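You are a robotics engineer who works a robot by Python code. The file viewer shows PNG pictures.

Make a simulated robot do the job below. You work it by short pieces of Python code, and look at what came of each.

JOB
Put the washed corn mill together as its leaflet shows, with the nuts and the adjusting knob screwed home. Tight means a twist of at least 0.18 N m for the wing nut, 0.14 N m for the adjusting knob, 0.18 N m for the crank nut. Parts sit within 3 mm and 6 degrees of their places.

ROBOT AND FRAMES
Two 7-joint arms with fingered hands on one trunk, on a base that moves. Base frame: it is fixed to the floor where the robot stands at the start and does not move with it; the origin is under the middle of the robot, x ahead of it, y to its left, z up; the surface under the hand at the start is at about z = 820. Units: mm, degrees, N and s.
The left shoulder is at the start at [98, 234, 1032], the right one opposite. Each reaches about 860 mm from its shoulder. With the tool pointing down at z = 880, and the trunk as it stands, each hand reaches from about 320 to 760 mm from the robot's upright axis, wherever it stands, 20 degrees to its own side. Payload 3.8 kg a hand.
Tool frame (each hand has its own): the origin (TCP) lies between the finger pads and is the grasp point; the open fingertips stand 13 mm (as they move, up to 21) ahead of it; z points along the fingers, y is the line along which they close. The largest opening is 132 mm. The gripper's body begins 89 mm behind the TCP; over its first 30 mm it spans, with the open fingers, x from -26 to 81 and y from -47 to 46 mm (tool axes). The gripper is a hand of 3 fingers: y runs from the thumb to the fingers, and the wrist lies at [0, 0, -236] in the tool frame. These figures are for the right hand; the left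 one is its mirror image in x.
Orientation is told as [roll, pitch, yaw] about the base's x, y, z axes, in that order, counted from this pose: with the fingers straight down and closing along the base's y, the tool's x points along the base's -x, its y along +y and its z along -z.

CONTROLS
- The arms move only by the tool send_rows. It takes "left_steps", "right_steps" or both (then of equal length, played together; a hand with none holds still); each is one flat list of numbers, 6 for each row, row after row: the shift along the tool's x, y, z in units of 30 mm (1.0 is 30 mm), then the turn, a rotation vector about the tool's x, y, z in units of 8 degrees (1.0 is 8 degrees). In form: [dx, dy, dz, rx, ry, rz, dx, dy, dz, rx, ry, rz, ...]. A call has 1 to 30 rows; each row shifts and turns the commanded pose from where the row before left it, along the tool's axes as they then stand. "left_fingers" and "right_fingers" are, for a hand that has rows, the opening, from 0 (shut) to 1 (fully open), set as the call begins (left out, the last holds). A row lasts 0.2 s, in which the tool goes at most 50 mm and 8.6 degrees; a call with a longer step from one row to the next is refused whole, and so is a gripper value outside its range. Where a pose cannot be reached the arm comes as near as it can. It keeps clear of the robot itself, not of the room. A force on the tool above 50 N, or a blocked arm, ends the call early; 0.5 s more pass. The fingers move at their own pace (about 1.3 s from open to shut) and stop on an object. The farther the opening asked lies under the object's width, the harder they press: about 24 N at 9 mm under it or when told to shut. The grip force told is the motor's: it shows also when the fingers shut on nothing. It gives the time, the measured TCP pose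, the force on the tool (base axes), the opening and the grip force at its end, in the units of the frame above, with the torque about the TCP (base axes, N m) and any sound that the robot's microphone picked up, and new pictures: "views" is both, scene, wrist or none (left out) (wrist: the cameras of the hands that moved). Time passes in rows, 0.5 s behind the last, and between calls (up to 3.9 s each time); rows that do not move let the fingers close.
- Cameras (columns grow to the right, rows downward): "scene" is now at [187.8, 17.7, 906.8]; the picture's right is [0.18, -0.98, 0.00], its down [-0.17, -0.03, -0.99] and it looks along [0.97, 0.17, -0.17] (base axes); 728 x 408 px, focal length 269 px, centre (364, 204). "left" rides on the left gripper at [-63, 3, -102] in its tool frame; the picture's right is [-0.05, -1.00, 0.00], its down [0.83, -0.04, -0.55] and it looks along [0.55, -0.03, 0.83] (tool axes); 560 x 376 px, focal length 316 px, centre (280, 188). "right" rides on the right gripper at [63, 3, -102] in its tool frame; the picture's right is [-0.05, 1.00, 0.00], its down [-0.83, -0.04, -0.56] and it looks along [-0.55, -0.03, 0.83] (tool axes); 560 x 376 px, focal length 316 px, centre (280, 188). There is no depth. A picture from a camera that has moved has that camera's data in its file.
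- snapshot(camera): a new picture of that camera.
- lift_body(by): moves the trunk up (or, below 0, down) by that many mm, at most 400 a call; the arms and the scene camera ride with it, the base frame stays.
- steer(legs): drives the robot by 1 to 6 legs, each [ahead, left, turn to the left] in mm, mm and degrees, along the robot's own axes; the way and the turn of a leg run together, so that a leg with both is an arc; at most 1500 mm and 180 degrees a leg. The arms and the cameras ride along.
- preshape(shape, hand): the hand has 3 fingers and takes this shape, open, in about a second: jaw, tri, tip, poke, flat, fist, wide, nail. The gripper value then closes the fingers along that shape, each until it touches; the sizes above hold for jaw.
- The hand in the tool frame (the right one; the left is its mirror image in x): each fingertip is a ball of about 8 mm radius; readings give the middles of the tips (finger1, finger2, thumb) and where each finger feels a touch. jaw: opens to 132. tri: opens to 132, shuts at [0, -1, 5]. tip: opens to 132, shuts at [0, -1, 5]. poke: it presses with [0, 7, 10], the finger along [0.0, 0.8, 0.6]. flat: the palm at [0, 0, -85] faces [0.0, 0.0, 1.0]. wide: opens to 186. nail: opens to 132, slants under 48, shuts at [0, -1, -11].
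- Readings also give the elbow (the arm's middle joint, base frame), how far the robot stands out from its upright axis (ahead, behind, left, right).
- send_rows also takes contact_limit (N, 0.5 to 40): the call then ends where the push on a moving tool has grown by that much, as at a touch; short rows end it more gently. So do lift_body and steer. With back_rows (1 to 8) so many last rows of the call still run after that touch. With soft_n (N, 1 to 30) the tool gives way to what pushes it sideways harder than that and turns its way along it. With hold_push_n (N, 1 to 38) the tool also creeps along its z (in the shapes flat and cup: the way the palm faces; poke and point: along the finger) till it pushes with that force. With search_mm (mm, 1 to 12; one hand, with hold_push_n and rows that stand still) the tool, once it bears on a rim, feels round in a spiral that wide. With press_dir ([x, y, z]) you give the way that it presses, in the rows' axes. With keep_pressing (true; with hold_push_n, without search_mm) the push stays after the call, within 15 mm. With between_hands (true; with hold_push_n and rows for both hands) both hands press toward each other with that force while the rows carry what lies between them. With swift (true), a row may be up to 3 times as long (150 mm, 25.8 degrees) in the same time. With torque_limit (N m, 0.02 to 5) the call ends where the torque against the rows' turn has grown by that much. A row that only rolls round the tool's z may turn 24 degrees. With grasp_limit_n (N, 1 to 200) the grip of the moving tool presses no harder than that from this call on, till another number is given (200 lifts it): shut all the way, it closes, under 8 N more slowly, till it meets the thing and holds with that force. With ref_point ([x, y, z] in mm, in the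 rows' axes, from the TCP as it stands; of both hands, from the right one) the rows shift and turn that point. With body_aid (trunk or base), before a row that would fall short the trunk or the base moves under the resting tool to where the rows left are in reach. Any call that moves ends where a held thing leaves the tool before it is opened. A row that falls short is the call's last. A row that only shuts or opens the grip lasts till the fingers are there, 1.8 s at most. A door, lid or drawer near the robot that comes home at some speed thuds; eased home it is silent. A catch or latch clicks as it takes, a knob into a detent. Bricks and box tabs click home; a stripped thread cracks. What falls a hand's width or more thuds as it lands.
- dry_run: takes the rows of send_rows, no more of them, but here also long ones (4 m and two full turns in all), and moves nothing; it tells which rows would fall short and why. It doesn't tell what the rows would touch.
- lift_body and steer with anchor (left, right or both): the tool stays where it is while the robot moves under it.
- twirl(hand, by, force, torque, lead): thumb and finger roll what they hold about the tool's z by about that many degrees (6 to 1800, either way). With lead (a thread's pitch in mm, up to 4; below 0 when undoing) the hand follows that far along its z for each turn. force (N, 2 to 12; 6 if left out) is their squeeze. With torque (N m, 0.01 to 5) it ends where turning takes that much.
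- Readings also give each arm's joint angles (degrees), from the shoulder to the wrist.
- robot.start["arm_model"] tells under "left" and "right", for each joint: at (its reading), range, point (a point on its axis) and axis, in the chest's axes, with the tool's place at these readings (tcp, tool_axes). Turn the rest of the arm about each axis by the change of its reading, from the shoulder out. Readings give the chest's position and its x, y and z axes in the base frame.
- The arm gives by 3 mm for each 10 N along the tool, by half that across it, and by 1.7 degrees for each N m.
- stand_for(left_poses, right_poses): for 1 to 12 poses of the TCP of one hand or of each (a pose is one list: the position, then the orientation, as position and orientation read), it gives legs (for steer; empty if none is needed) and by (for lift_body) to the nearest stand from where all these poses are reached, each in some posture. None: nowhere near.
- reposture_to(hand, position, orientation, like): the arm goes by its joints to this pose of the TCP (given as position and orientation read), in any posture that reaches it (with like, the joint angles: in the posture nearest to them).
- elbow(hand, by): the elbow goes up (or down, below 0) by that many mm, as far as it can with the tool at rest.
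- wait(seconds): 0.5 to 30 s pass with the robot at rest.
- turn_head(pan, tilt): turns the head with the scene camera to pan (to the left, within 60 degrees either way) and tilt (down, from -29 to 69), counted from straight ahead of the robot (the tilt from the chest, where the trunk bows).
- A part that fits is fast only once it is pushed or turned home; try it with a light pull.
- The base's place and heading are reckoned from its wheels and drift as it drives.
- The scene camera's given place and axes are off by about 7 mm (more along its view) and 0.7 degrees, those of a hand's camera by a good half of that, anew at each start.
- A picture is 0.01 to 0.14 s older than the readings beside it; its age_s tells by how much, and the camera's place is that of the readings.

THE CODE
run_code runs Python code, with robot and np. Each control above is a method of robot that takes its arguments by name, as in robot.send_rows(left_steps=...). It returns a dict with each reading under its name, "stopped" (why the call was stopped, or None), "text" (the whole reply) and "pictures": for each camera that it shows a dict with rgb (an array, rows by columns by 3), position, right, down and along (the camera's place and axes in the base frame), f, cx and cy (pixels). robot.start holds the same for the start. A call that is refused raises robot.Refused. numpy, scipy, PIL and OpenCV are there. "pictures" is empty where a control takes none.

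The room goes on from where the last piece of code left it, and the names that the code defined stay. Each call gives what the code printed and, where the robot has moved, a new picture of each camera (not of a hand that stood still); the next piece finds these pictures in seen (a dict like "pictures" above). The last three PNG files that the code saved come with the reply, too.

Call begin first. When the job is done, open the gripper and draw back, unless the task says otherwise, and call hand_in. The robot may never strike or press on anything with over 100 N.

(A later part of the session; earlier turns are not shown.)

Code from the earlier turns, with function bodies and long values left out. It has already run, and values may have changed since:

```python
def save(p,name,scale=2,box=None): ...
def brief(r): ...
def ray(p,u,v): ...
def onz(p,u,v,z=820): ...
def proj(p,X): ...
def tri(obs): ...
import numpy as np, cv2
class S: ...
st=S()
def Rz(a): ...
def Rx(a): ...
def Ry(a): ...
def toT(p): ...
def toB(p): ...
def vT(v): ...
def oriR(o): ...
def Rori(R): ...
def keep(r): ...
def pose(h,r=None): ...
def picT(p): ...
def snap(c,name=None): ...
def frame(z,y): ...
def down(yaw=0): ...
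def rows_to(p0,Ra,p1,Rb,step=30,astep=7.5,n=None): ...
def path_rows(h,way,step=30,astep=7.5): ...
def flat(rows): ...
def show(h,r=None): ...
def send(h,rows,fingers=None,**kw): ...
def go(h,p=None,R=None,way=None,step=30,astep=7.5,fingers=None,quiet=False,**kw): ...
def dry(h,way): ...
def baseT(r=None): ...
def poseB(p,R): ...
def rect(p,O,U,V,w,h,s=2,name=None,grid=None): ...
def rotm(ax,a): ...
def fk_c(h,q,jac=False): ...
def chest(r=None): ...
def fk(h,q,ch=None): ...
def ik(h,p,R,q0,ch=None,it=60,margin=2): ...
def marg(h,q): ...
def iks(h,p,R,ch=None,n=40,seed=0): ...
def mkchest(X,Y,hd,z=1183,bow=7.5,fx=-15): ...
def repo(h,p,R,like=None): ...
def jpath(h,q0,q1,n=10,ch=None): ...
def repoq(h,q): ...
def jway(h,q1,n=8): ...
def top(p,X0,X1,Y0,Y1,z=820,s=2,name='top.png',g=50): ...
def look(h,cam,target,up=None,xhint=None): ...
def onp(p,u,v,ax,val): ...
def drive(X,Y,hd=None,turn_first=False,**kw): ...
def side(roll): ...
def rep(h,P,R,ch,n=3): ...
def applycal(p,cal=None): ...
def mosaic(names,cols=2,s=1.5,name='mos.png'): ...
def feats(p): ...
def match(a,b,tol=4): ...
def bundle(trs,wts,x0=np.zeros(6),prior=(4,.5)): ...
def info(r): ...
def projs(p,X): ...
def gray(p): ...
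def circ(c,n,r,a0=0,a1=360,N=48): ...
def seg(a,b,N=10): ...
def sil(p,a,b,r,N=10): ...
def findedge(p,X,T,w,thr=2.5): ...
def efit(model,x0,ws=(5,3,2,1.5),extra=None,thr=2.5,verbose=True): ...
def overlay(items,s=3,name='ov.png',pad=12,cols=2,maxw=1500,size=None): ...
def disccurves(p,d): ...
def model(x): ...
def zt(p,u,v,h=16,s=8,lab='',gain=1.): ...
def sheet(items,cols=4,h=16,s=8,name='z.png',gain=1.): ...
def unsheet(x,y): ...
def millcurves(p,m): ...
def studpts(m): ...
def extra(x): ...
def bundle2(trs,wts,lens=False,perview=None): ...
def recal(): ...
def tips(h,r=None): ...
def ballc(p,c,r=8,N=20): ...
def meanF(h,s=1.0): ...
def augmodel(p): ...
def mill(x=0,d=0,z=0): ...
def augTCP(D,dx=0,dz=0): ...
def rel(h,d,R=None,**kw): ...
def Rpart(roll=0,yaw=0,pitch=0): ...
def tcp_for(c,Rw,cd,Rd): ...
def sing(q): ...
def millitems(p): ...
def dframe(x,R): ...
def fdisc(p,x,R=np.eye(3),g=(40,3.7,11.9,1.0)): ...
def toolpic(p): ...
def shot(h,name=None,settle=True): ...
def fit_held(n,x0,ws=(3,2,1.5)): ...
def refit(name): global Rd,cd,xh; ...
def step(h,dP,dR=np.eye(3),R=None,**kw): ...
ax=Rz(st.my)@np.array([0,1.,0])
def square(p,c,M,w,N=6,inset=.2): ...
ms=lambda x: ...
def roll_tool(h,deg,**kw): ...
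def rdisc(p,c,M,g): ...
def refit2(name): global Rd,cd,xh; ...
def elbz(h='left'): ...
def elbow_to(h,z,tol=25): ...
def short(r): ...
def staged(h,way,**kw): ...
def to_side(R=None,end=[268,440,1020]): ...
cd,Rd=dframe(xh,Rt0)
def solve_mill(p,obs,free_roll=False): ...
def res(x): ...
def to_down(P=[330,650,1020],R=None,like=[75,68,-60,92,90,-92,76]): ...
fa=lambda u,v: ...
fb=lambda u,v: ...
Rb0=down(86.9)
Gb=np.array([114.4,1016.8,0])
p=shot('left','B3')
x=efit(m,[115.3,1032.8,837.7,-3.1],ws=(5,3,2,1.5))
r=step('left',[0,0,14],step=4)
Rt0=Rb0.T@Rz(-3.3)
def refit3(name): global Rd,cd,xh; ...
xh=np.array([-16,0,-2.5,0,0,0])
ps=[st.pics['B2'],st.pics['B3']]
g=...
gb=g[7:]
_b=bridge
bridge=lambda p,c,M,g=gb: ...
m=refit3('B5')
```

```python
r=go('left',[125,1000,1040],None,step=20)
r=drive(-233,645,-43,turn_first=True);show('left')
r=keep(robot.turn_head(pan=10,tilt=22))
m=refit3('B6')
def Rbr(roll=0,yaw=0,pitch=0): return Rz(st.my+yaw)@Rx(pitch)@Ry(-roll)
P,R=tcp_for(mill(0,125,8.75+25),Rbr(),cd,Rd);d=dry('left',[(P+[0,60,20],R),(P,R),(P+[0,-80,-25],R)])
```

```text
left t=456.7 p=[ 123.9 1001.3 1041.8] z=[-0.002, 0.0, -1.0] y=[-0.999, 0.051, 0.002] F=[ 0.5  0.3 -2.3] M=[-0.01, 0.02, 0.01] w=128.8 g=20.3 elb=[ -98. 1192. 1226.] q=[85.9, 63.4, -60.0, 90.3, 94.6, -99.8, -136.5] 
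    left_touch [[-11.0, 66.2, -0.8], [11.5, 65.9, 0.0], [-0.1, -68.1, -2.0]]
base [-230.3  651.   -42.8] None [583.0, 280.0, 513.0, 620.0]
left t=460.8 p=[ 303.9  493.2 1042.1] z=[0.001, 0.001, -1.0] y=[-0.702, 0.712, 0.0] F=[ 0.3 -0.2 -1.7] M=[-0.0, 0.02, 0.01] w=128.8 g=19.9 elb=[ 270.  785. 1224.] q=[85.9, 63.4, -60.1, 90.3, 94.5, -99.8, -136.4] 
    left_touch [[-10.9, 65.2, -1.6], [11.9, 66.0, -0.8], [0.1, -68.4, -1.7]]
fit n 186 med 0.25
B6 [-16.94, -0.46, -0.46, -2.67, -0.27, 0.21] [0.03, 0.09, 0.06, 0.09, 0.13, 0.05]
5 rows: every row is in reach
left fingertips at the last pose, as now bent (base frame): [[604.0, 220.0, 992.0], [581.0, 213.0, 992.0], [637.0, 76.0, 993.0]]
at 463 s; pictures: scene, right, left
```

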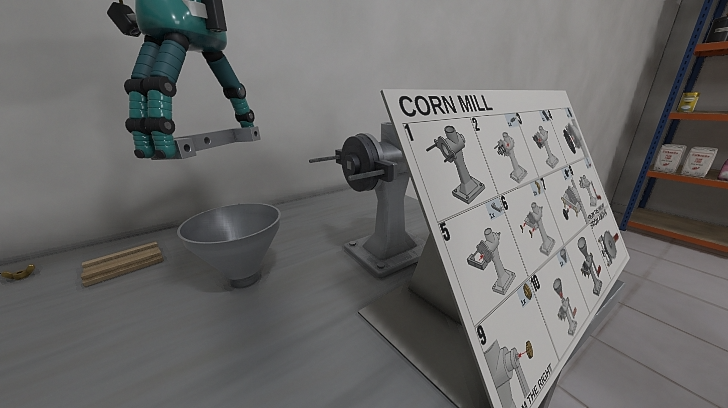

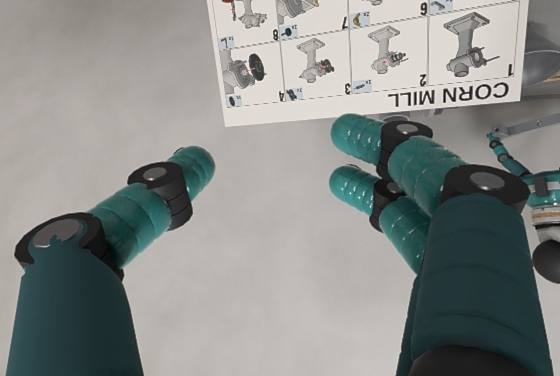

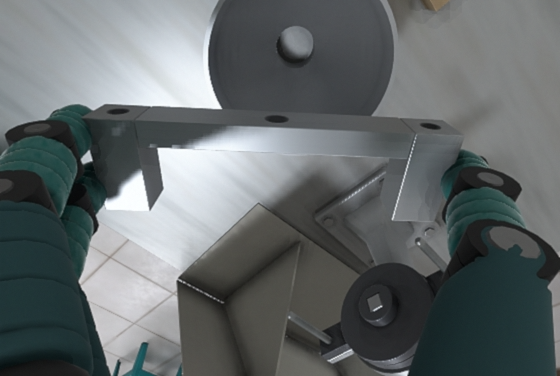

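```python
P,R=tcp_for(mill(0,117,8.75),Rbr(),cd,Rd)
r=go('left',way=[(P+[0,40,30],R),(P,R)],step=12,contact_limit=4);info(r)
m=refit3('B7');p=st.pics['B7']
overlay(m(xh)+millitems(p),s=3.5,cols=1,size=1000,pad=15)
```

```text
left t=467.7 p=[257.9 409.8 996.9] z=[-0.003, 0.042, -0.999] y=[-1.0, -0.021, 0.002] F=[-0.2 -0.2 -1.4] M=[-0.02, -0.04, 0.02] w=128.5 g=20.0 elb=[ 252.  696. 1203.] q=[88.7, 47.2, -65.2, 80.8, 90.5, -98.0, -84.2] 
    left_touch [[-11.1, 66.3, 0.9], [12.6, 66.0, -0.1], [-0.6, -67.6, -1.2]]
  > left joints allow a turn about the tool's z of: [80.0, -250.0]
fit n 185 med 0.217
B7 [-17.01, -1.09, -0.42, -2.71, 0.41, 0.03] [0.03, 0.09, 0.09, 0.13, 0.11, 0.06]
at 468 s; pictures: scene, left, ov.png
```

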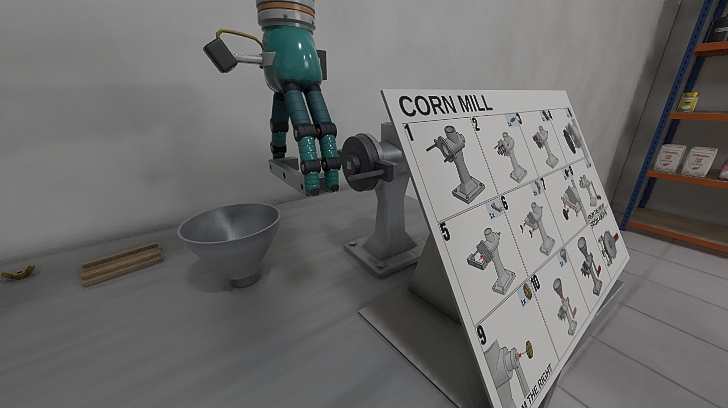

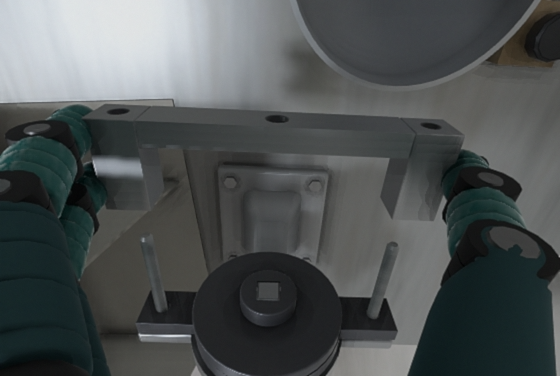

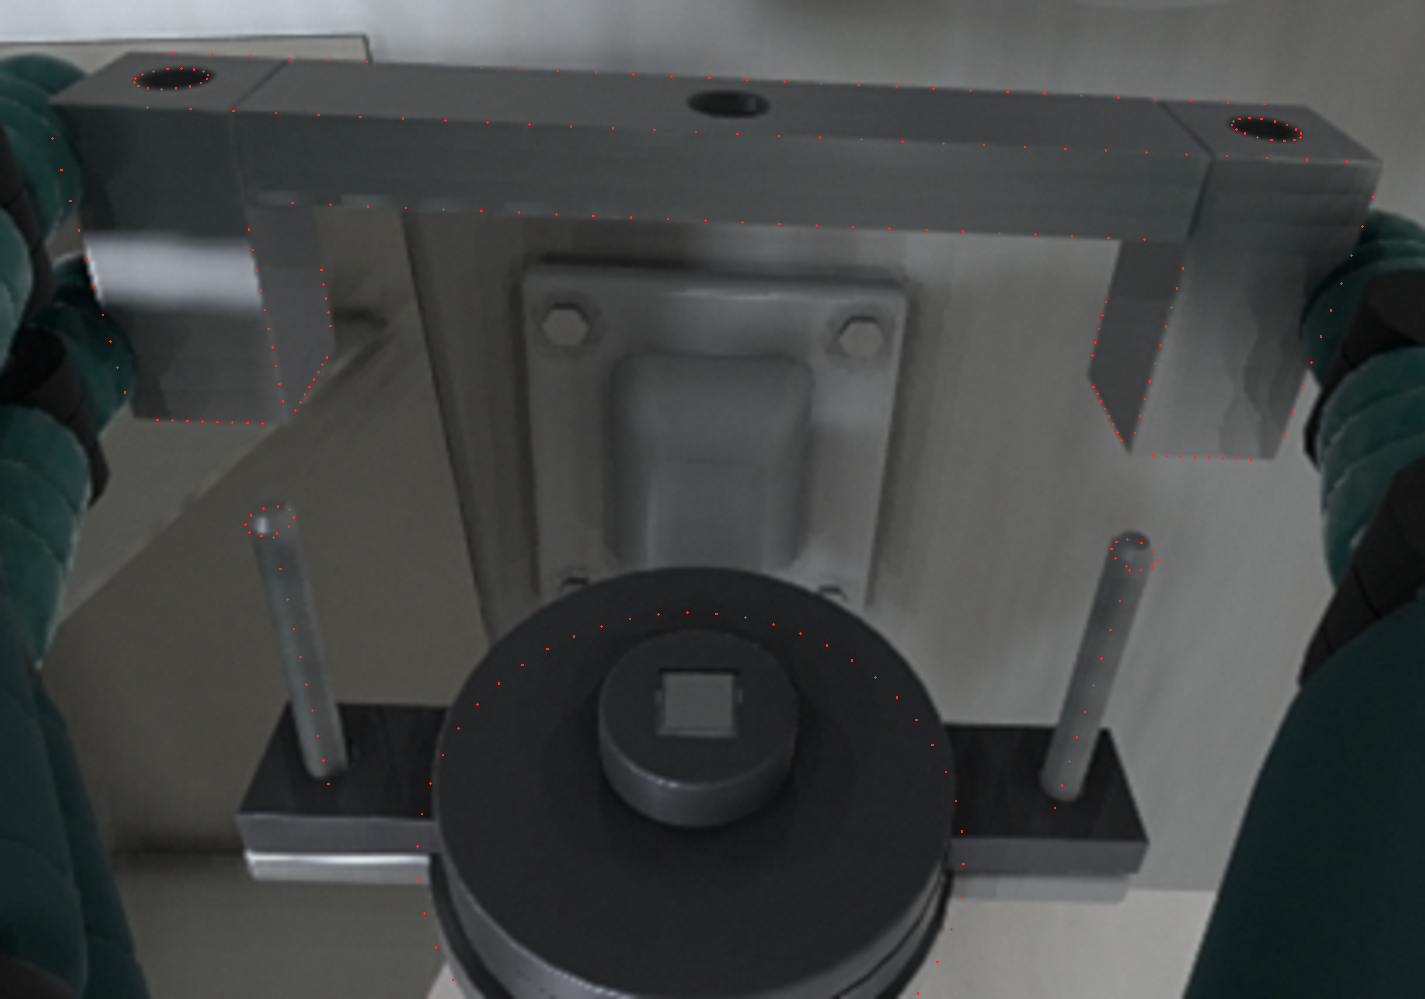

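```python
def millfront(p,x,studs=(1,-1),d0=12):
    O=np.array(x[:3]);M=Rz(x[3]);a=M[:,1];P=lambda x_,d,z=0:O+M@[x_,d,z];o=[]
    for s in studs: o+=sil(p,P(s*58,d0),P(s*58,54),3.0,12)
    o+=[circ(P(0,14,-.8),a,40,N=48),circ(P(0,23,-.8),a,15.05,N=24)]
    return [(p,X,T) for X,T in o]
x=efit(lambda x:millfront(p,x),[*st.O,st.my],ws=(3,2,1.5));print(x.round(2).tolist(),efit.sd.round(2).tolist())
sheet([('B7',146,239),('B7',394,245)],2,12,16,gain=1.6)
overlay(millfront(p,x),s=5,cols=1,size=700)
P0,R0_=p['tool']
print([(P0+R0_@(cd+Rd@[s*58,-37.45,-8.75])-x[:3]).round(2).tolist() for s in (1,-1)]);xm=x
```

```text
fit n 98 med 0.248
[260.02, 308.55, 988.61, 1.12] [0.07, 0.11, 0.08, 0.14]
[[56.34, 81.12, 0.37], [-59.65, 79.62, 1.61]]
at 468 s; pictures: z.png, ov.png
```

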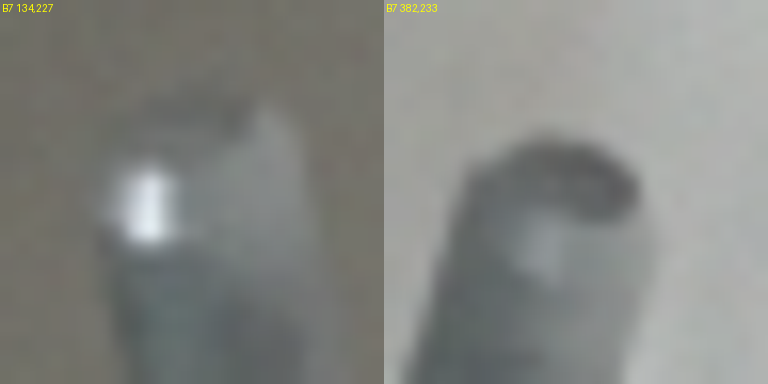

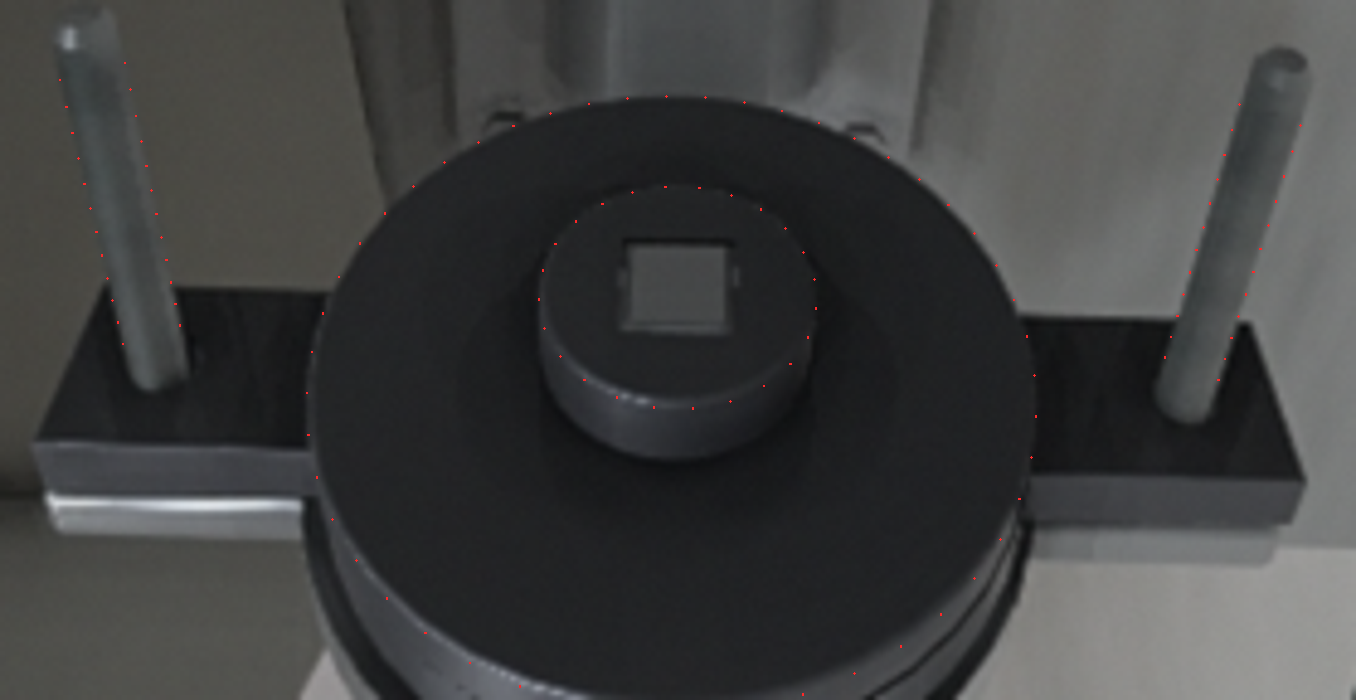

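```python
x=solve_mill(p,[((-58,58.5,0),unsheet(196,122)[1:]),((58,58.5,0),unsheet(577,180)[1:])])
st.O=xm[:3].copy()
r=step('left',-15*ax+[0,0,-.9],Ry(-.25),step=5,contact_limit=3)
m=refit3('B8');p=st.pics['B8'];x=efit(lambda x:millfront(p,x),[*st.O,st.my],ws=(3,2,1.5));print(x.round(2).tolist())
P0,R0_=p['tool'];print([(Rz(st.my).T@(P0+R0_@(cd+Rd@[s*58,-37.45,-8.75])-x[:3])).round(2).tolist() for s in (1,-1)])
r=step('left',-16*ax,step=1,contact_limit=2.5);print(meanF('left'))
m=refit3('B9');p=st.pics['B9'];P0,R0_=p['tool'];print([(Rz(st.my).T@(P0+R0_@(cd+Rd@[s*58,-37.45,-8.75])-x[:3])).round(2).tolist() for s in (1,-1)])
```

```text
O [260.18, 309.42, 988.37, -0.0] res [0.0, -0.1, -0.0, 0.1, -0.0]
left t=469.4 p=[257.1 393.3 995.2] z=[-0.001, 0.052, -0.999] y=[-1.0, -0.019, 0.0] F=[ 0.1  0.5 -1.3] M=[-0.02, -0.02, 0.0] w=128.5 g=20.4 elb=[ 247.  676. 1202.] q=[89.8, 44.1, -65.8, 76.5, 89.8, -98.4, -85.4] 
    left_touch [[-10.3, 66.3, -0.2], [12.1, 66.1, -0.5], [0.3, -67.9, -0.2]]
fit n 180 med 0.237
B8 [-16.91, -1.25, -0.04, -3.07, 0.36, -0.0] [0.03, 0.11, 0.08, 0.16, 0.15, 0.06]
fit n 105 med 0.263
[259.55, 307.92, 988.09, 1.13]
[[57.96, 65.26, -1.03], [-58.04, 65.85, -0.27]]
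left t=473.4 p=[257.7 378.7 997.5] z=[-0.001, 0.051, -0.999] y=[-1.0, -0.016, 0.0] F=[-0.   0.5 -2.1] M=[0.0, 0.0, -0.04] w=128.4 g=19.8 elb=[ 238.  662. 1205.] q=[90.8, 41.2, -66.0, 72.1, 89.2, -98.5, -86.7] 
    left_touch [[-10.3, 65.5, -0.9], [12.2, 66.2, -0.1], [0.4, -67.9, -1.1]]
(array([ 0.6,  0. , -1.6]), array([-0.,  0., -0.]))
fit n 175 med 0.261
B9 [-16.93, -1.41, -0.07, -2.97, 0.63, -0.08] [0.03, 0.12, 0.08, 0.15, 0.16, 0.07]
[[58.58, 50.76, 0.9], [-57.42, 50.9, 2.19]]
at 475 s; pictures: scene, left
```

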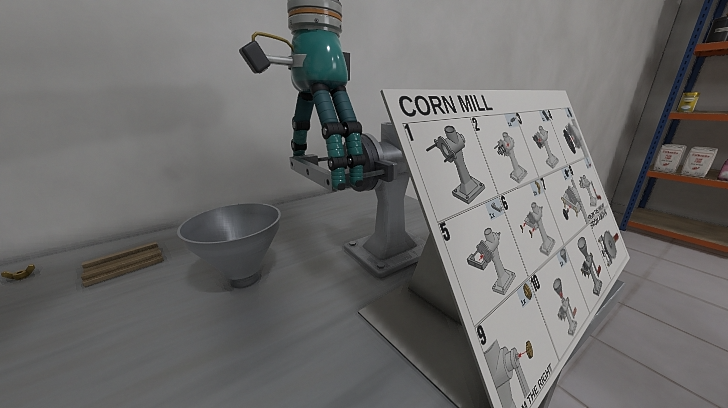

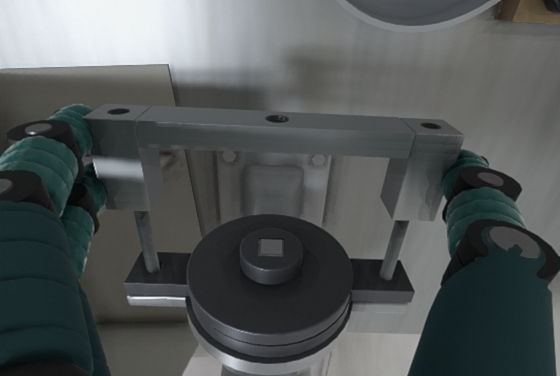

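```python
r=step('left',-47*ax,step=2,contact_limit=5);print(meanF('left'))
m=refit3('B10');p=st.pics['B10'];P0,R0_=p['tool'];print([(Rz(st.my).T@(P0+R0_@(cd+Rd@[s*58,-37.45,-8.75])-x[:3])).round(2).tolist() for s in (1,-1)])
```

```text
left t=480.1 p=[257.6 337.5 997.5] z=[-0.001, 0.049, -0.999] y=[-1.0, -0.021, 0.0] F=[-0.2  1.5 -3. ] M=[0.0, -0.03, 0.03] w=129.0 g=20.0 elb=[ 214.  620. 1208.] q=[93.9, 32.7, -66.7, 58.1, 87.5, -98.3, -91.8] STOP stopped in row 23 (left hand): the force on the tool changed by as much as was asked; the commanded pose now lies on the row's line, as far along as the tool got
    left_touch [[-11.0, 65.4, -0.5], [12.0, 66.1, 1.3], [0.0, -68.7, -1.7]]
(array([ 0.4,  2.6, -1.7]), array([-0., -0.,  0.]))
fit n 180 med 0.328
B10 [-17.22, -1.51, 0.37, -2.8, 0.58, 0.06] [0.04, 0.11, 0.1, 0.19, 0.15, 0.07]
[[58.09, 10.31, 0.36], [-57.91, 10.15, 1.56]]
at 482 s; pictures: scene, left
```

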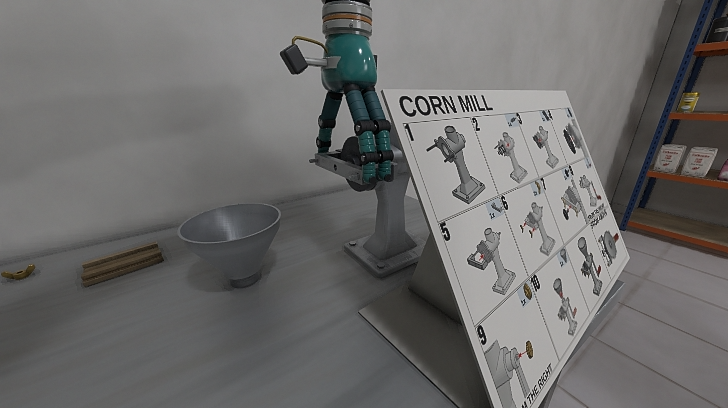

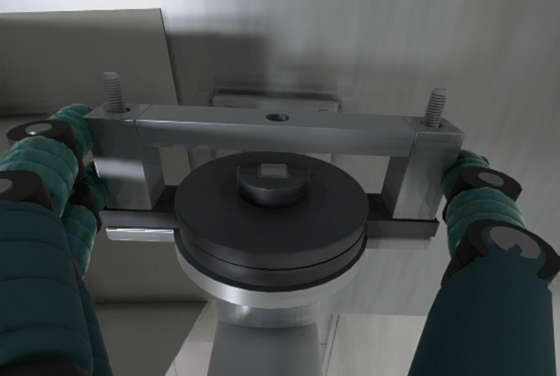

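```python
r=send('left',[[0]*6]*2,fingers=0.8);show('left')
r=step('left',[0,0,40],step=8,contact_limit=5)
r=go('left',mill(0,0,85),down(91)@Ry(5),step=12,contact_limit=4);info(r)
p=shot('left','B11');save(p,'a.png',4.5,(130,20,430,200))
```

```text
left t=483.1 p=[256.6 336.3 997.2] z=[0.001, 0.049, -0.999] y=[-1.0, -0.017, -0.002] F=[0.7 0.3 0.4] M=[-0.04, 0.02, 0.02] w=148.5 g=0.1 elb=[ 211.  619. 1206.] q=[93.9, 32.6, -66.7, 58.0, 87.5, -98.3, -91.9] 
left t=485.1 p=[ 258.6  336.9 1037.4] z=[0.001, 0.049, -0.999] y=[-1.0, -0.019, -0.002] F=[ 0.  -0.3  0.4] M=[0.01, -0.0, 0.01] w=148.5 g=0.0 elb=[ 208.  615. 1226.] q=[97.3, 32.9, -65.0, 56.4, 88.7, -102.1, -92.5] 
left t=487.6 p=[ 258.7  308.3 1073.8] z=[-0.0, -0.087, -0.996] y=[-1.0, -0.017, 0.002] F=[ 0.  -0.5  0. ] M=[0.01, 0.01, -0.01] w=148.5 g=0.1 elb=[ 209.  614. 1242.] q=[99.4, 33.0, -61.6, 54.8, 88.4, -98.7, -93.3] 
  > left joints allow a turn about the tool's z of: [70.0, -260.0]
at 488 s; pictures: scene, left, a.png
```

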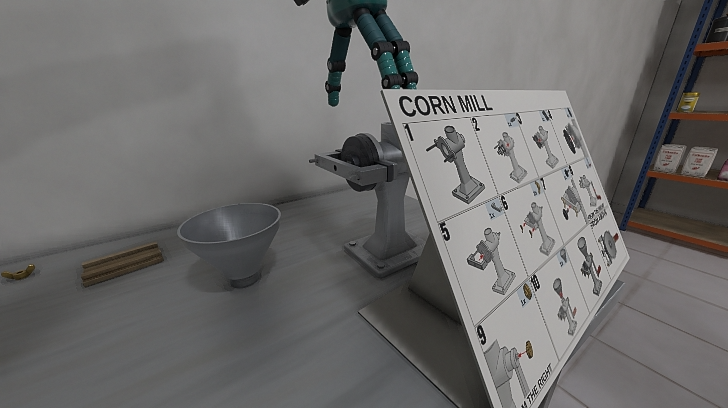

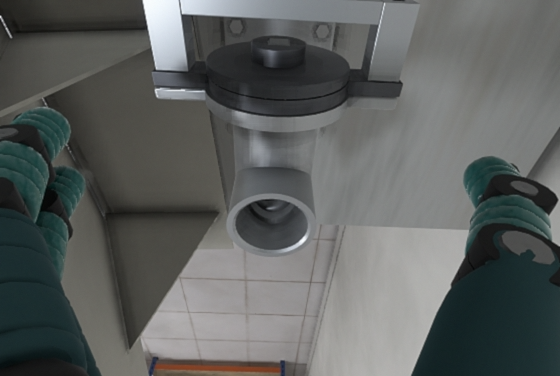

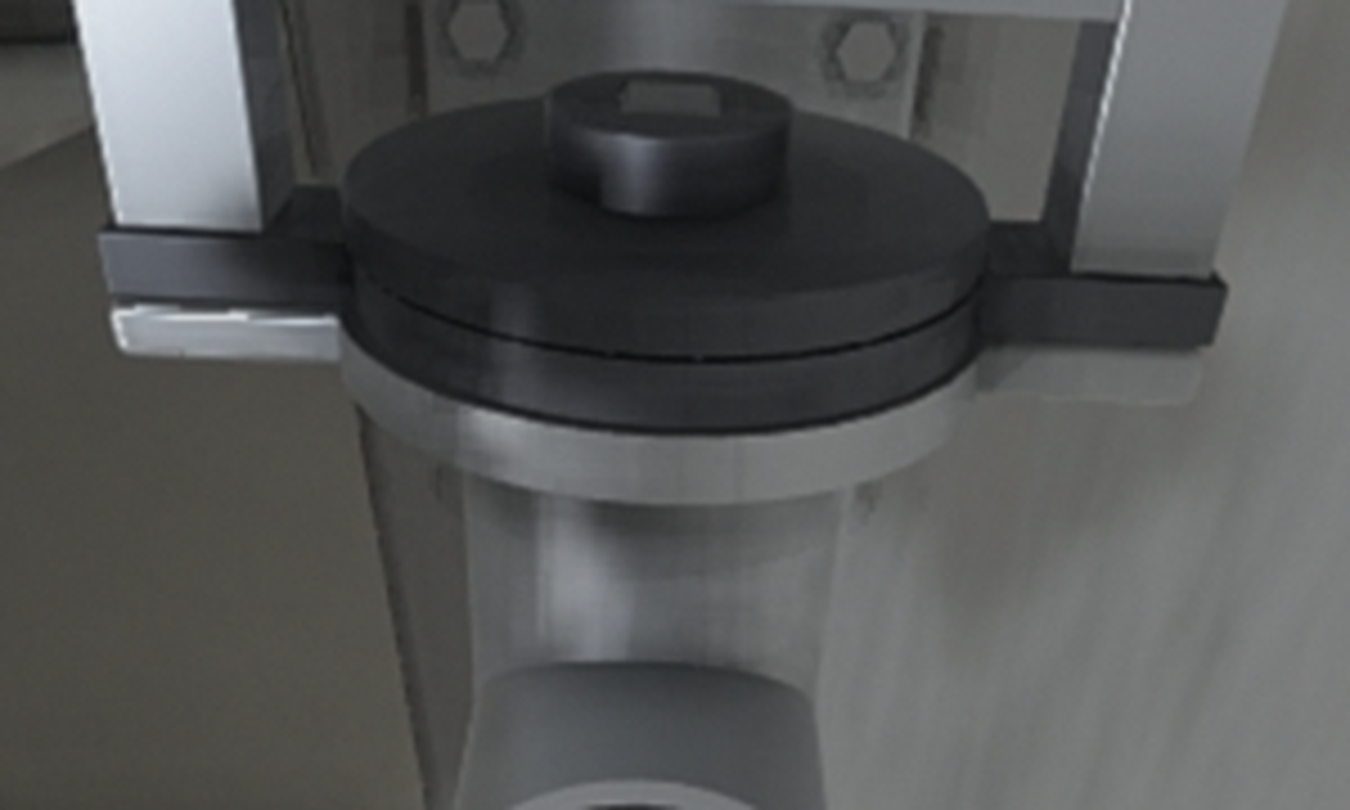

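```python
r=go('left',[280,450,1080],down(100),step=20,quiet=True)
r=keep(robot.preshape(shape='tip',hand='left'))
r=go('left',way=[([380,640,1000],down(170)),([490,775,900],down(180))],step=25,fingers=0.45);info(r)
r=keep(robot.turn_head(pan=40,tilt=25))
p=shot('left','W1');u,v=proj(p,[529,783,828]);sheet([('W1',u,v)],1,50,8,gain=1.3)
```

```text
left t=495.4 p=[489.8 772.5 899.2] z=[0.002, -0.003, -1.0] y=[0.003, -1.0, 0.003] F=[ 0.2 -0.2  0.6] M=[0.0, -0.03, 0.06] w=59.2 g=0.1 elb=[ 241.  934. 1200.] q=[60.3, 85.9, -65.1, 68.5, 99.4, -76.5, -51.1] 
  > left joints allow a turn about the tool's z of: [120.0, -220.0]
at 497 s; pictures: scene, left, z.png
```

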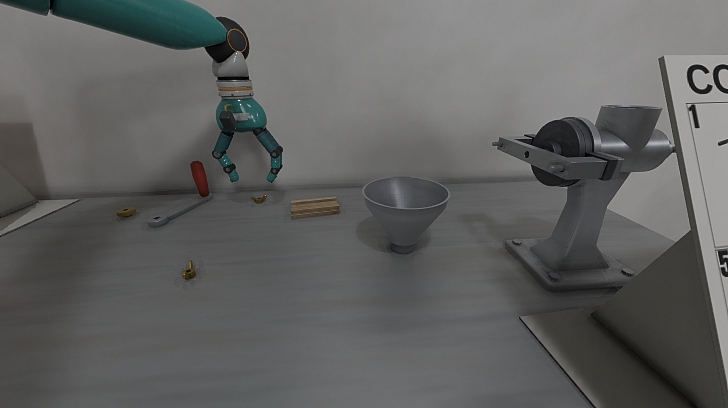

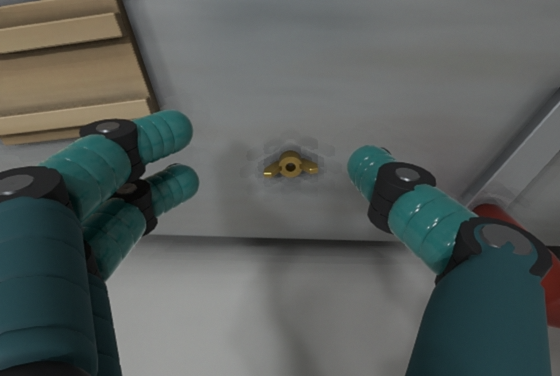

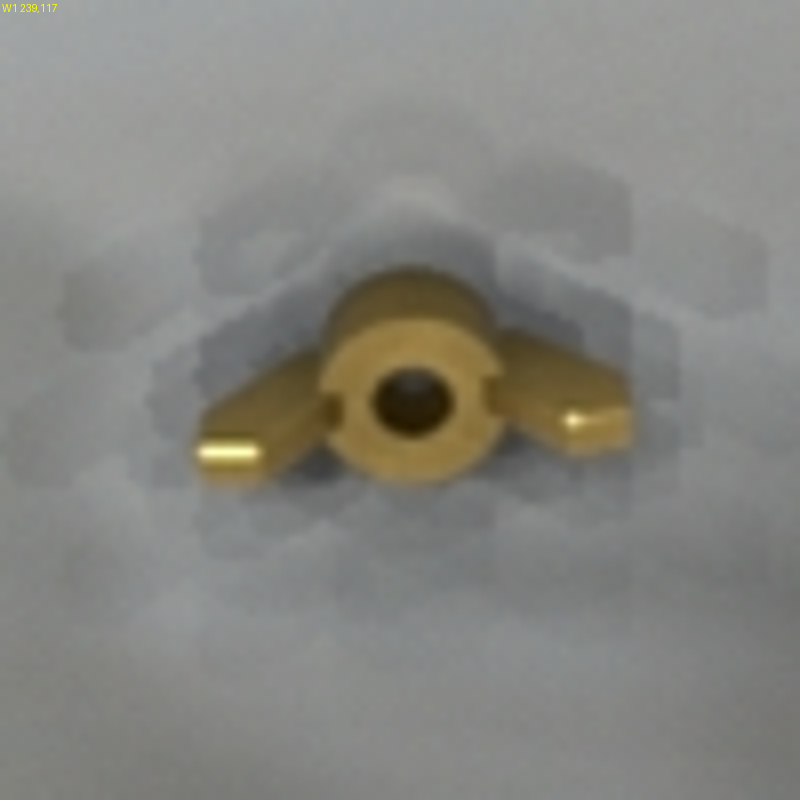

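```python
W1=st.pics['W1']
w1=dict(hole=unsheet(414,402),tl=unsheet(228,466),tr=unsheet(598,432),base=unsheet(412,350))
a_,b_=onz(W1,*w1['tl'][1:],838),onz(W1,*w1['tr'][1:],838);print(onz(W1,*w1['hole'][1:],828.5),a_,b_,np.degrees(np.arctan2(*(b_-a_)[1::-1])))
r=keep(robot.preshape(shape='nail',hand='left'))
r=go('left',[527,765,860],down(-85),fingers=0.3,step=15);info(r)
p=shot('left','W2');u,v=proj(p,[529,783,828]);sheet([('W2',u,v)],1,50,8,gain=1.3)
```

```text
[528.8 784.1 828.5] [529.7 769.8 838. ] [525.1 797.6 838. ] 99.28037118903973
left t=501.2 p=[525.  764.7 858.8] z=[-0.008, -0.004, -1.0] y=[0.996, 0.084, -0.009] F=[ 0.4 -0.3  0.6] M=[0.01, -0.01, -0.03] w=39.2 g=0.1 elb=[ 263.  882. 1169.] q=[63.7, 74.6, -70.0, 48.5, 100.3, -75.6, 33.9] 
  > left joints allow a turn about the tool's z of: [200.0, -140.0]
at 502 s; pictures: scene, left, z.png
```

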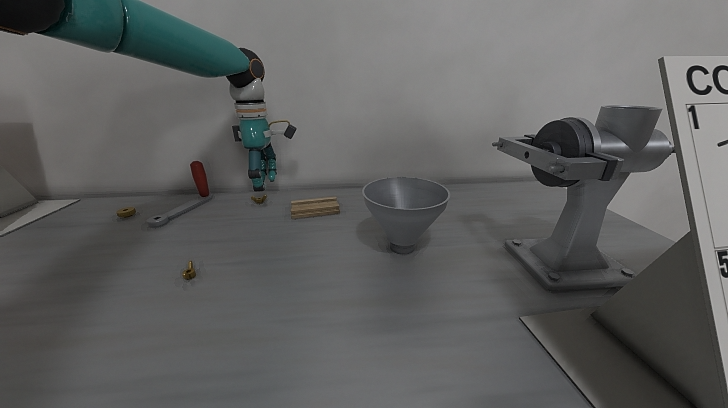

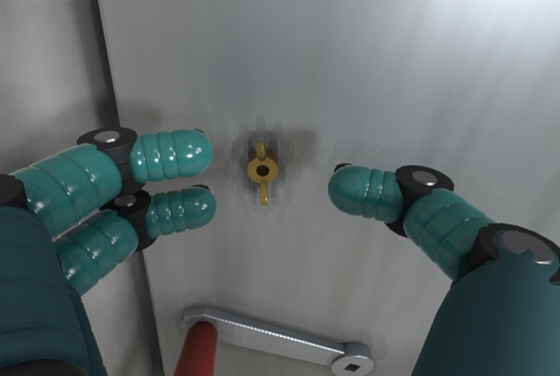

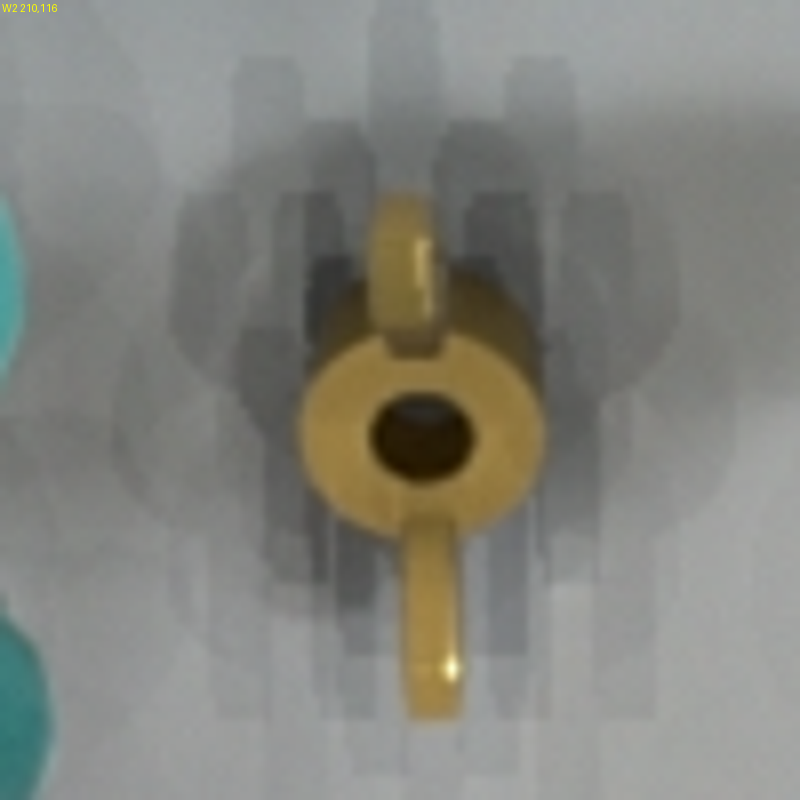

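```python
W2=st.pics['W2'];h2=unsheet(422,437);ta=unsheet(405,255);tb=unsheet(434,690)
X,e=tri([(W1,*w1['hole'][1:]),(W2,*h2[1:])]);print('hole top',X,e)
Ta,e1=tri([(W1,*w1['tl'][1:]),(W2,*ta[1:])]);Tb,e2=tri([(W1,*w1['tr'][1:]),(W2,*tb[1:])]);print(Ta,Tb,e1,e2)
a_,b_=onz(W2,*ta[1:],837),onz(W2,*tb[1:],837);wy=np.degrees(np.arctan2(*(b_-a_)[1::-1]));print(wy)
def nut(p,c,M,g=(7.5,3.1,9)):
    n=M[:,2];return [(p,*circ(c,n,g[0],N=32)),(p,*circ(c,n,g[1],N=20))]
x=efit(lambda x:nut(W2,[x[0],x[1],829],np.eye(3),x[2:]),[*onz(W2,*h2[1:],829)[:2],7.5,3.1],ws=(2,1.5));print(x)
Wc=x[:2].copy();Rw=down(wy-180)
r=go('left',[*Wc,843],Rw,fingers=0.22,step=8)
p=shot('left','W3');x=efit(lambda x:nut(p,[x[0],x[1],829],np.eye(3),x[2:]),x,ws=(4,2,1.5));print(x,p['tool'][0],st.last['left_fingertips'])
```

```text
hole top [527.6 784.  830.5] [array([-0.,  0.]), array([-0., -0.])]
[530.1 769.4 836.6] [525.3 797.6 837.7] [array([-0.6, -0.6]), array([-0.8,  0.8])] [array([-0.1, -0. ]), array([-0.1,  0. ])]
98.87320173096874
fit n 56 med 0.022
[527.6 785.    7.5   3.1]
left t=503.1 p=[528.2 786.4 843.1] z=[0.001, 0.002, -1.0] y=[0.988, 0.156, 0.002] F=[0.2 0.7 0.8] M=[0.02, -0.02, 0.04] w=28.0 g=0.0 elb=[ 258.  884. 1157.] q=[61.1, 74.5, -69.6, 46.5, 100.8, -73.6, 35.2] 
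fit n 54 med 0.014
[527.8 786.    7.5   3.2] [527.7 787.  843.1] [[-12.3, 21.8, -11.1], [12.1, 21.9, -11.4], [0.1, -24.0, -11.8]]
at 504 s; pictures: scene, left
```

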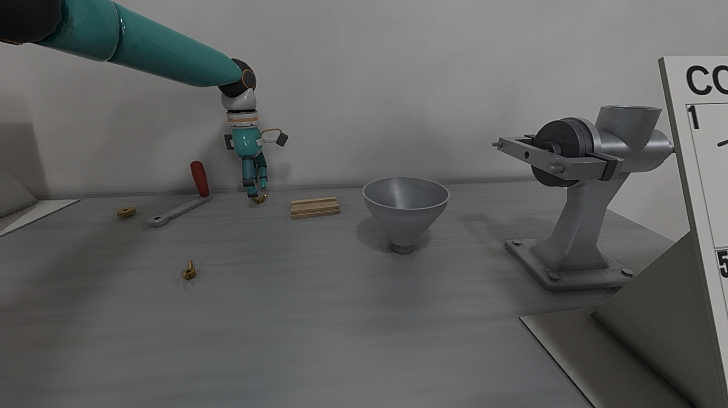

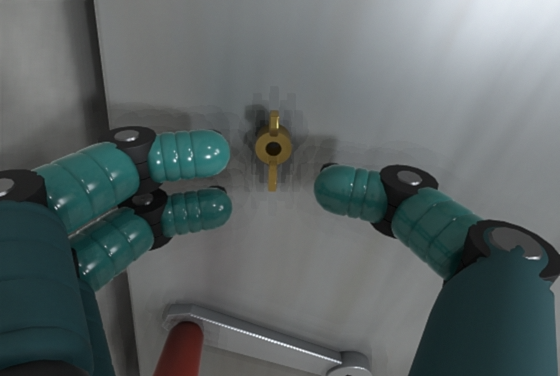

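```python
def nailpick(h,dxy,force=6,drop=35,lift=16):
    r=step(h,[dxy[0],dxy[1],0],quiet=True)
    r=step(h,[0,0,-drop],step=2,contact_limit=3,quiet=True);print('touch z',pose(h)[0],r['stopped'] is not None,r.get(h+'_touch'))
    if not r['stopped']: return r
    r=send(h,[[0]*6]*3,hold_push_n=3)
    r=send(h,[[0]*6]*10,fingers=0,hold_push_n=3,grasp_limit_n=force);show(h);print(r[h+'_fingertips'])
    r=step(h,[0,0,lift],step=4);print(r[h+'_fingertips']);return r
P=p['tool'][0];d=x[:2]-P[:2]-1.5*Rw[:2,1]
r=nailpick('left',d);p=shot('left','W4');sheet([('W4',275,170)],1,70,6,gain=1.2)
```

```text
touch z [527.1 785.6 817.4] True [[-13.0, 17.6, -3.3], [9.8, 17.3, -2.4], None]
left t=511.0 p=[525.8 784.4 816. ] z=[0.001, 0.002, -1.0] y=[0.988, 0.156, 0.002] F=[-0.7  0.1  2.2] M=[-0.02, 0.03, -0.02] w=6.3 g=5.7 elb=[ 259.  881. 1141.] q=[58.9, 71.8, -68.9, 43.9, 100.4, -71.5, 34.3] 
    left_touch [[-11.3, 6.1, -9.1], [9.8, 3.7, -10.3], [-1.2, -8.0, -11.3]]
[[-12.2, 10.3, -11.1], [12.0, 8.7, -11.2], [0.0, -14.0, -12.6]]
left t=512.3 p=[525.2 785.6 830.5] z=[0.001, 0.002, -1.0] y=[0.988, 0.156, 0.002] F=[ 0.  -0.2  0.2] M=[-0.0, 0.02, -0.04] w=5.6 g=4.3 elb=[ 257.  885. 1153.] q=[59.6, 73.6, -68.5, 46.3, 100.1, -72.8, 35.3] 
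    left_touch [[-10.2, 3.6, -11.2], [9.7, 2.8, -11.2], [-1.6, -6.7, -11.9]]
[[-12.2, 10.3, -11.1], [11.5, 9.1, -9.7], [-0.4, -14.0, -12.3]]
at 513 s; pictures: scene, left, z.png
```

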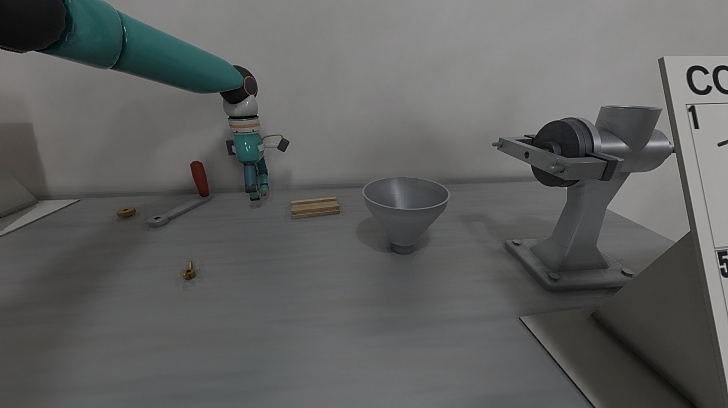

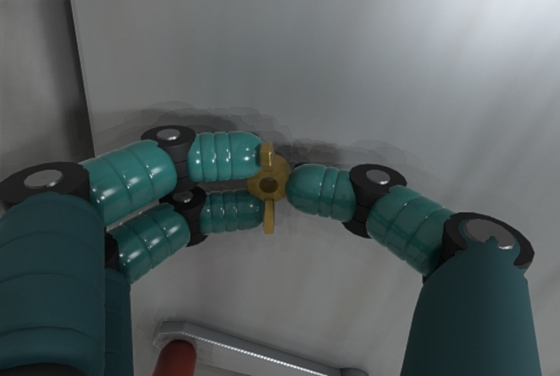

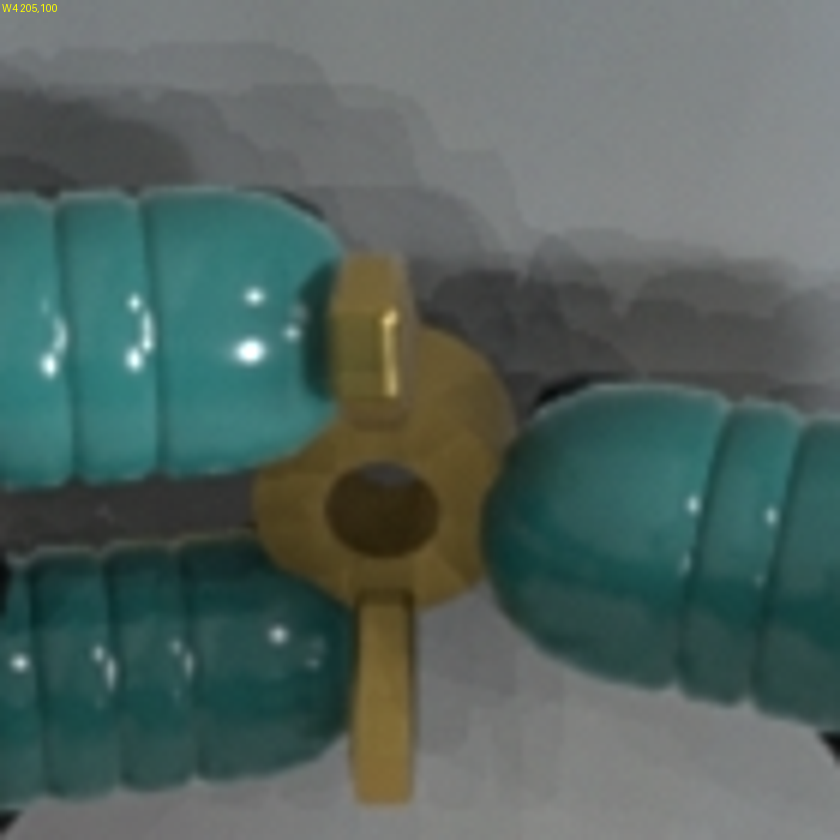

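```python
def arc(p,c,n,r,mid,half,N=16):
    """arc of a circle about n, centred on the direction mid"""
    n=np.array(n,float);u=np.array(mid,float)-n*(np.array(mid,float)@n);u/=np.linalg.norm(u);v=np.cross(n,u)
    a=np.radians(-half+2*half*(np.arange(N)+.5)/N)[:,None];return (p,c+r*(np.cos(a)*u+np.sin(a)*v),-np.sin(a)*u+np.cos(a)*v)
def wnut(p,c,M,g):
    rb,rh,h,tw,zt,xt=g;n=M[:,2];cam=p['position']-c;P=lambda x,y,z:c+M@[x,y,z]
    o=[(p,*circ(c,n,rb,N=40)),(p,*circ(c,n,rh,N=24)),arc(p,c-h*n,n,rb,cam,75,24)]
    for s in (1,-1):
        for t in (1,-1): o.append((p,*seg(P(s*8,t*tw,1.5),P(s*(xt-3),t*tw,zt),8)))
    return o
ps=[W2,st.pics['W3']];M=Rz(wy)
m=lambda x:sum([wnut(p,np.array([x[2*i],x[2*i+1],829.5]),M,[*x[4:8],8,16]) for i,p in enumerate(ps)],[])
g=efit(m,[527.6,784.7,527.8,785.7,7.5,3.1,10,1.8],ws=(3,2,1.5));print(g.round(2).tolist());gw=[*g[4:8],8,16];o=m(g)
Rt0=Rw.T@Rz(wy)
def refit4(name,ws=(3,2,1.5)):
    global xh,Rd,cd
    if name not in st.pics: shot('left',name)
    q=toolpic(st.pics[name]);m=lambda x:wnut(q,*dframe(x,Rt0),gw)
    xh=efit(m,xh,ws=ws,thr=2);print(name,np.round(xh,2).tolist(),efit.sd.round(2).tolist())
    cd,Rd=dframe(xh,Rt0);return m
q=toolpic(st.pics['W4']);o_,d_=ray(q,268.7,185.2);c=o_+d_*(-12.5-o_[2])/d_[2];print(c)
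xh=np.array([*c,0,0,0]);m=refit4('W4',(5,3,2,1.5));overlay(o+m(xh),s=8,cols=3,pad=10)
```

```text
fit n 229 med 0.119
[527.57, 784.68, 527.85, 785.75, 7.47, 3.17, 8.59, 1.84]
[ -0.9   0.9 -12.5]
fit n 99 med 0.25
W4 [-0.41, 0.97, -11.68, 3.61, 2.06, 5.65] [0.22, 0.03, 0.37, 0.56, 0.59, 0.46]
at 513 s; pictures: ov.png
```

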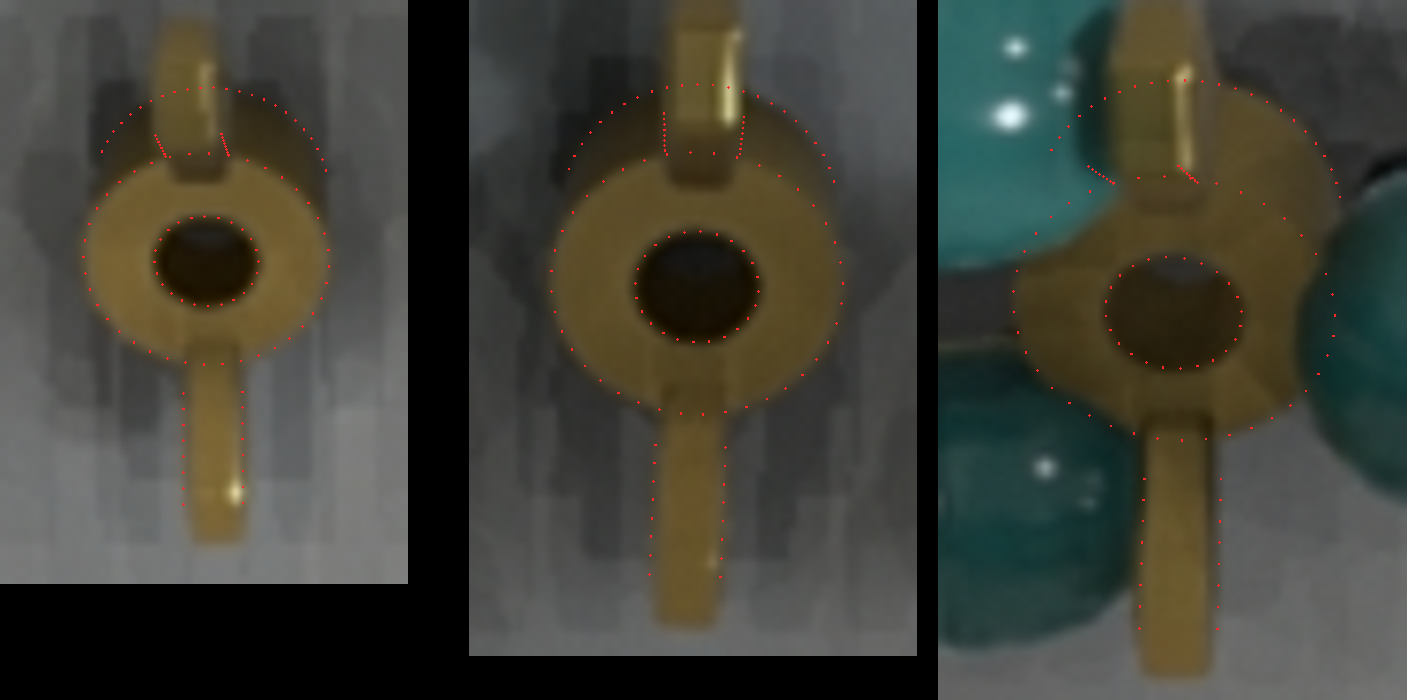

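```python
r=send('left',[[0]*6]*2,fingers=0,grasp_limit_n=8)
r=go('left',way=[([515,780,930],None),([400,660,1020],down(-90))],step=25)
r=drive(-228,745,-38,anchor='left');show('left')
ok=to_side(end=[310,440,1010])
r=keep(robot.turn_head(pan=10,tilt=20))
m=refit4('W5');p=st.pics['W5'];overlay(m(xh),s=8,cols=1,pad=25,size=500)
```

```text
left t=516.1 p=[ 403.2  660.6 1020.1] z=[0.0, 0.0, -1.0] y=[1.0, 0.002, 0.0] F=[0.3 0.7 0.4] M=[0.02, 0.02, 0.01] w=4.8 g=5.7 elb=[ 243.  917. 1242.] q=[76.8, 87.1, -62.3, 90.0, 99.0, -92.0, 64.4] 
    left_touch [[-9.6, 3.9, -11.8], [8.5, 2.8, -10.8], [-0.4, -6.2, -11.5]]
base [-232.1  739.5  -38. ] None [614.0, 280.0, 506.0, 620.0]
left t=519.6 p=[ 403.4  660.2 1020. ] z=[0.003, -0.002, -1.0] y=[1.0, 0.005, 0.003] F=[-0.7 -0.4 -0.4] M=[-0.03, 0.01, 0.02] w=4.8 g=5.7 elb=[ 257.  921. 1224.] q=[86.0, 62.9, -65.2, 72.8, 92.7, -96.0, 66.8] 
    left_touch [[-9.4, 4.1, -11.0], [9.2, 2.9, -11.3], [-1.0, -7.8, -11.9]]
    [ 323.  610. 1019.] 1160 [ 63.  68. -38. 100.  90. -80.  81.]
    [ 301.  551. 1030.] 1078 [ 47.  58. -21. 107.  81. -67.  80.]
    [ 281.  488. 1031.] 1010 [ 38.  47. -19. 108.  75. -45.  74.]
    [ 310.  441. 1009.] 944 [ 34.  29. -13.  88.  99. -35.  31.]
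fit n 94 med 0.302
W5 [-0.54, 0.17, -11.83, -2.28, 6.72, 1.54] [0.33, 0.04, 0.5, 0.46, 0.25, 0.21]
at 529 s; pictures: scene, right, left, ov.png
```

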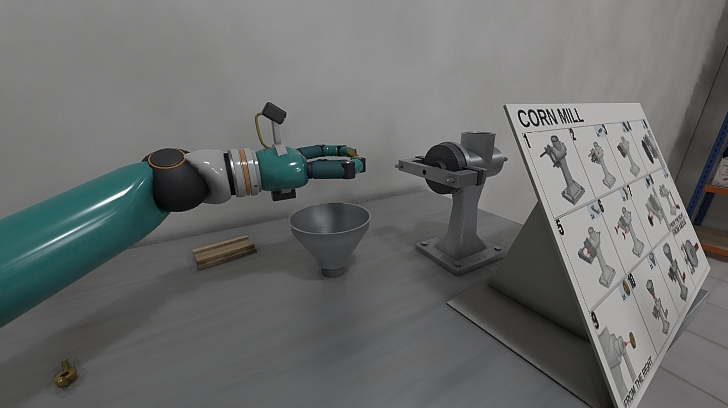

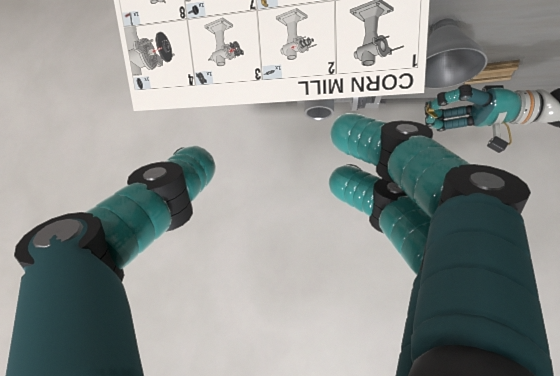

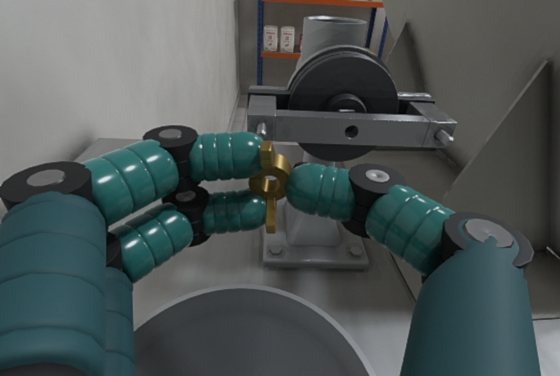

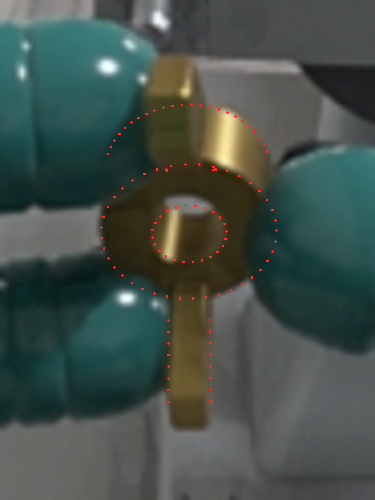

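```python
sheet([('W4',270,185),('W5',270,185)],2,52,7,gain=1.5)
```

```text
at 529 s; pictures: z.png
```

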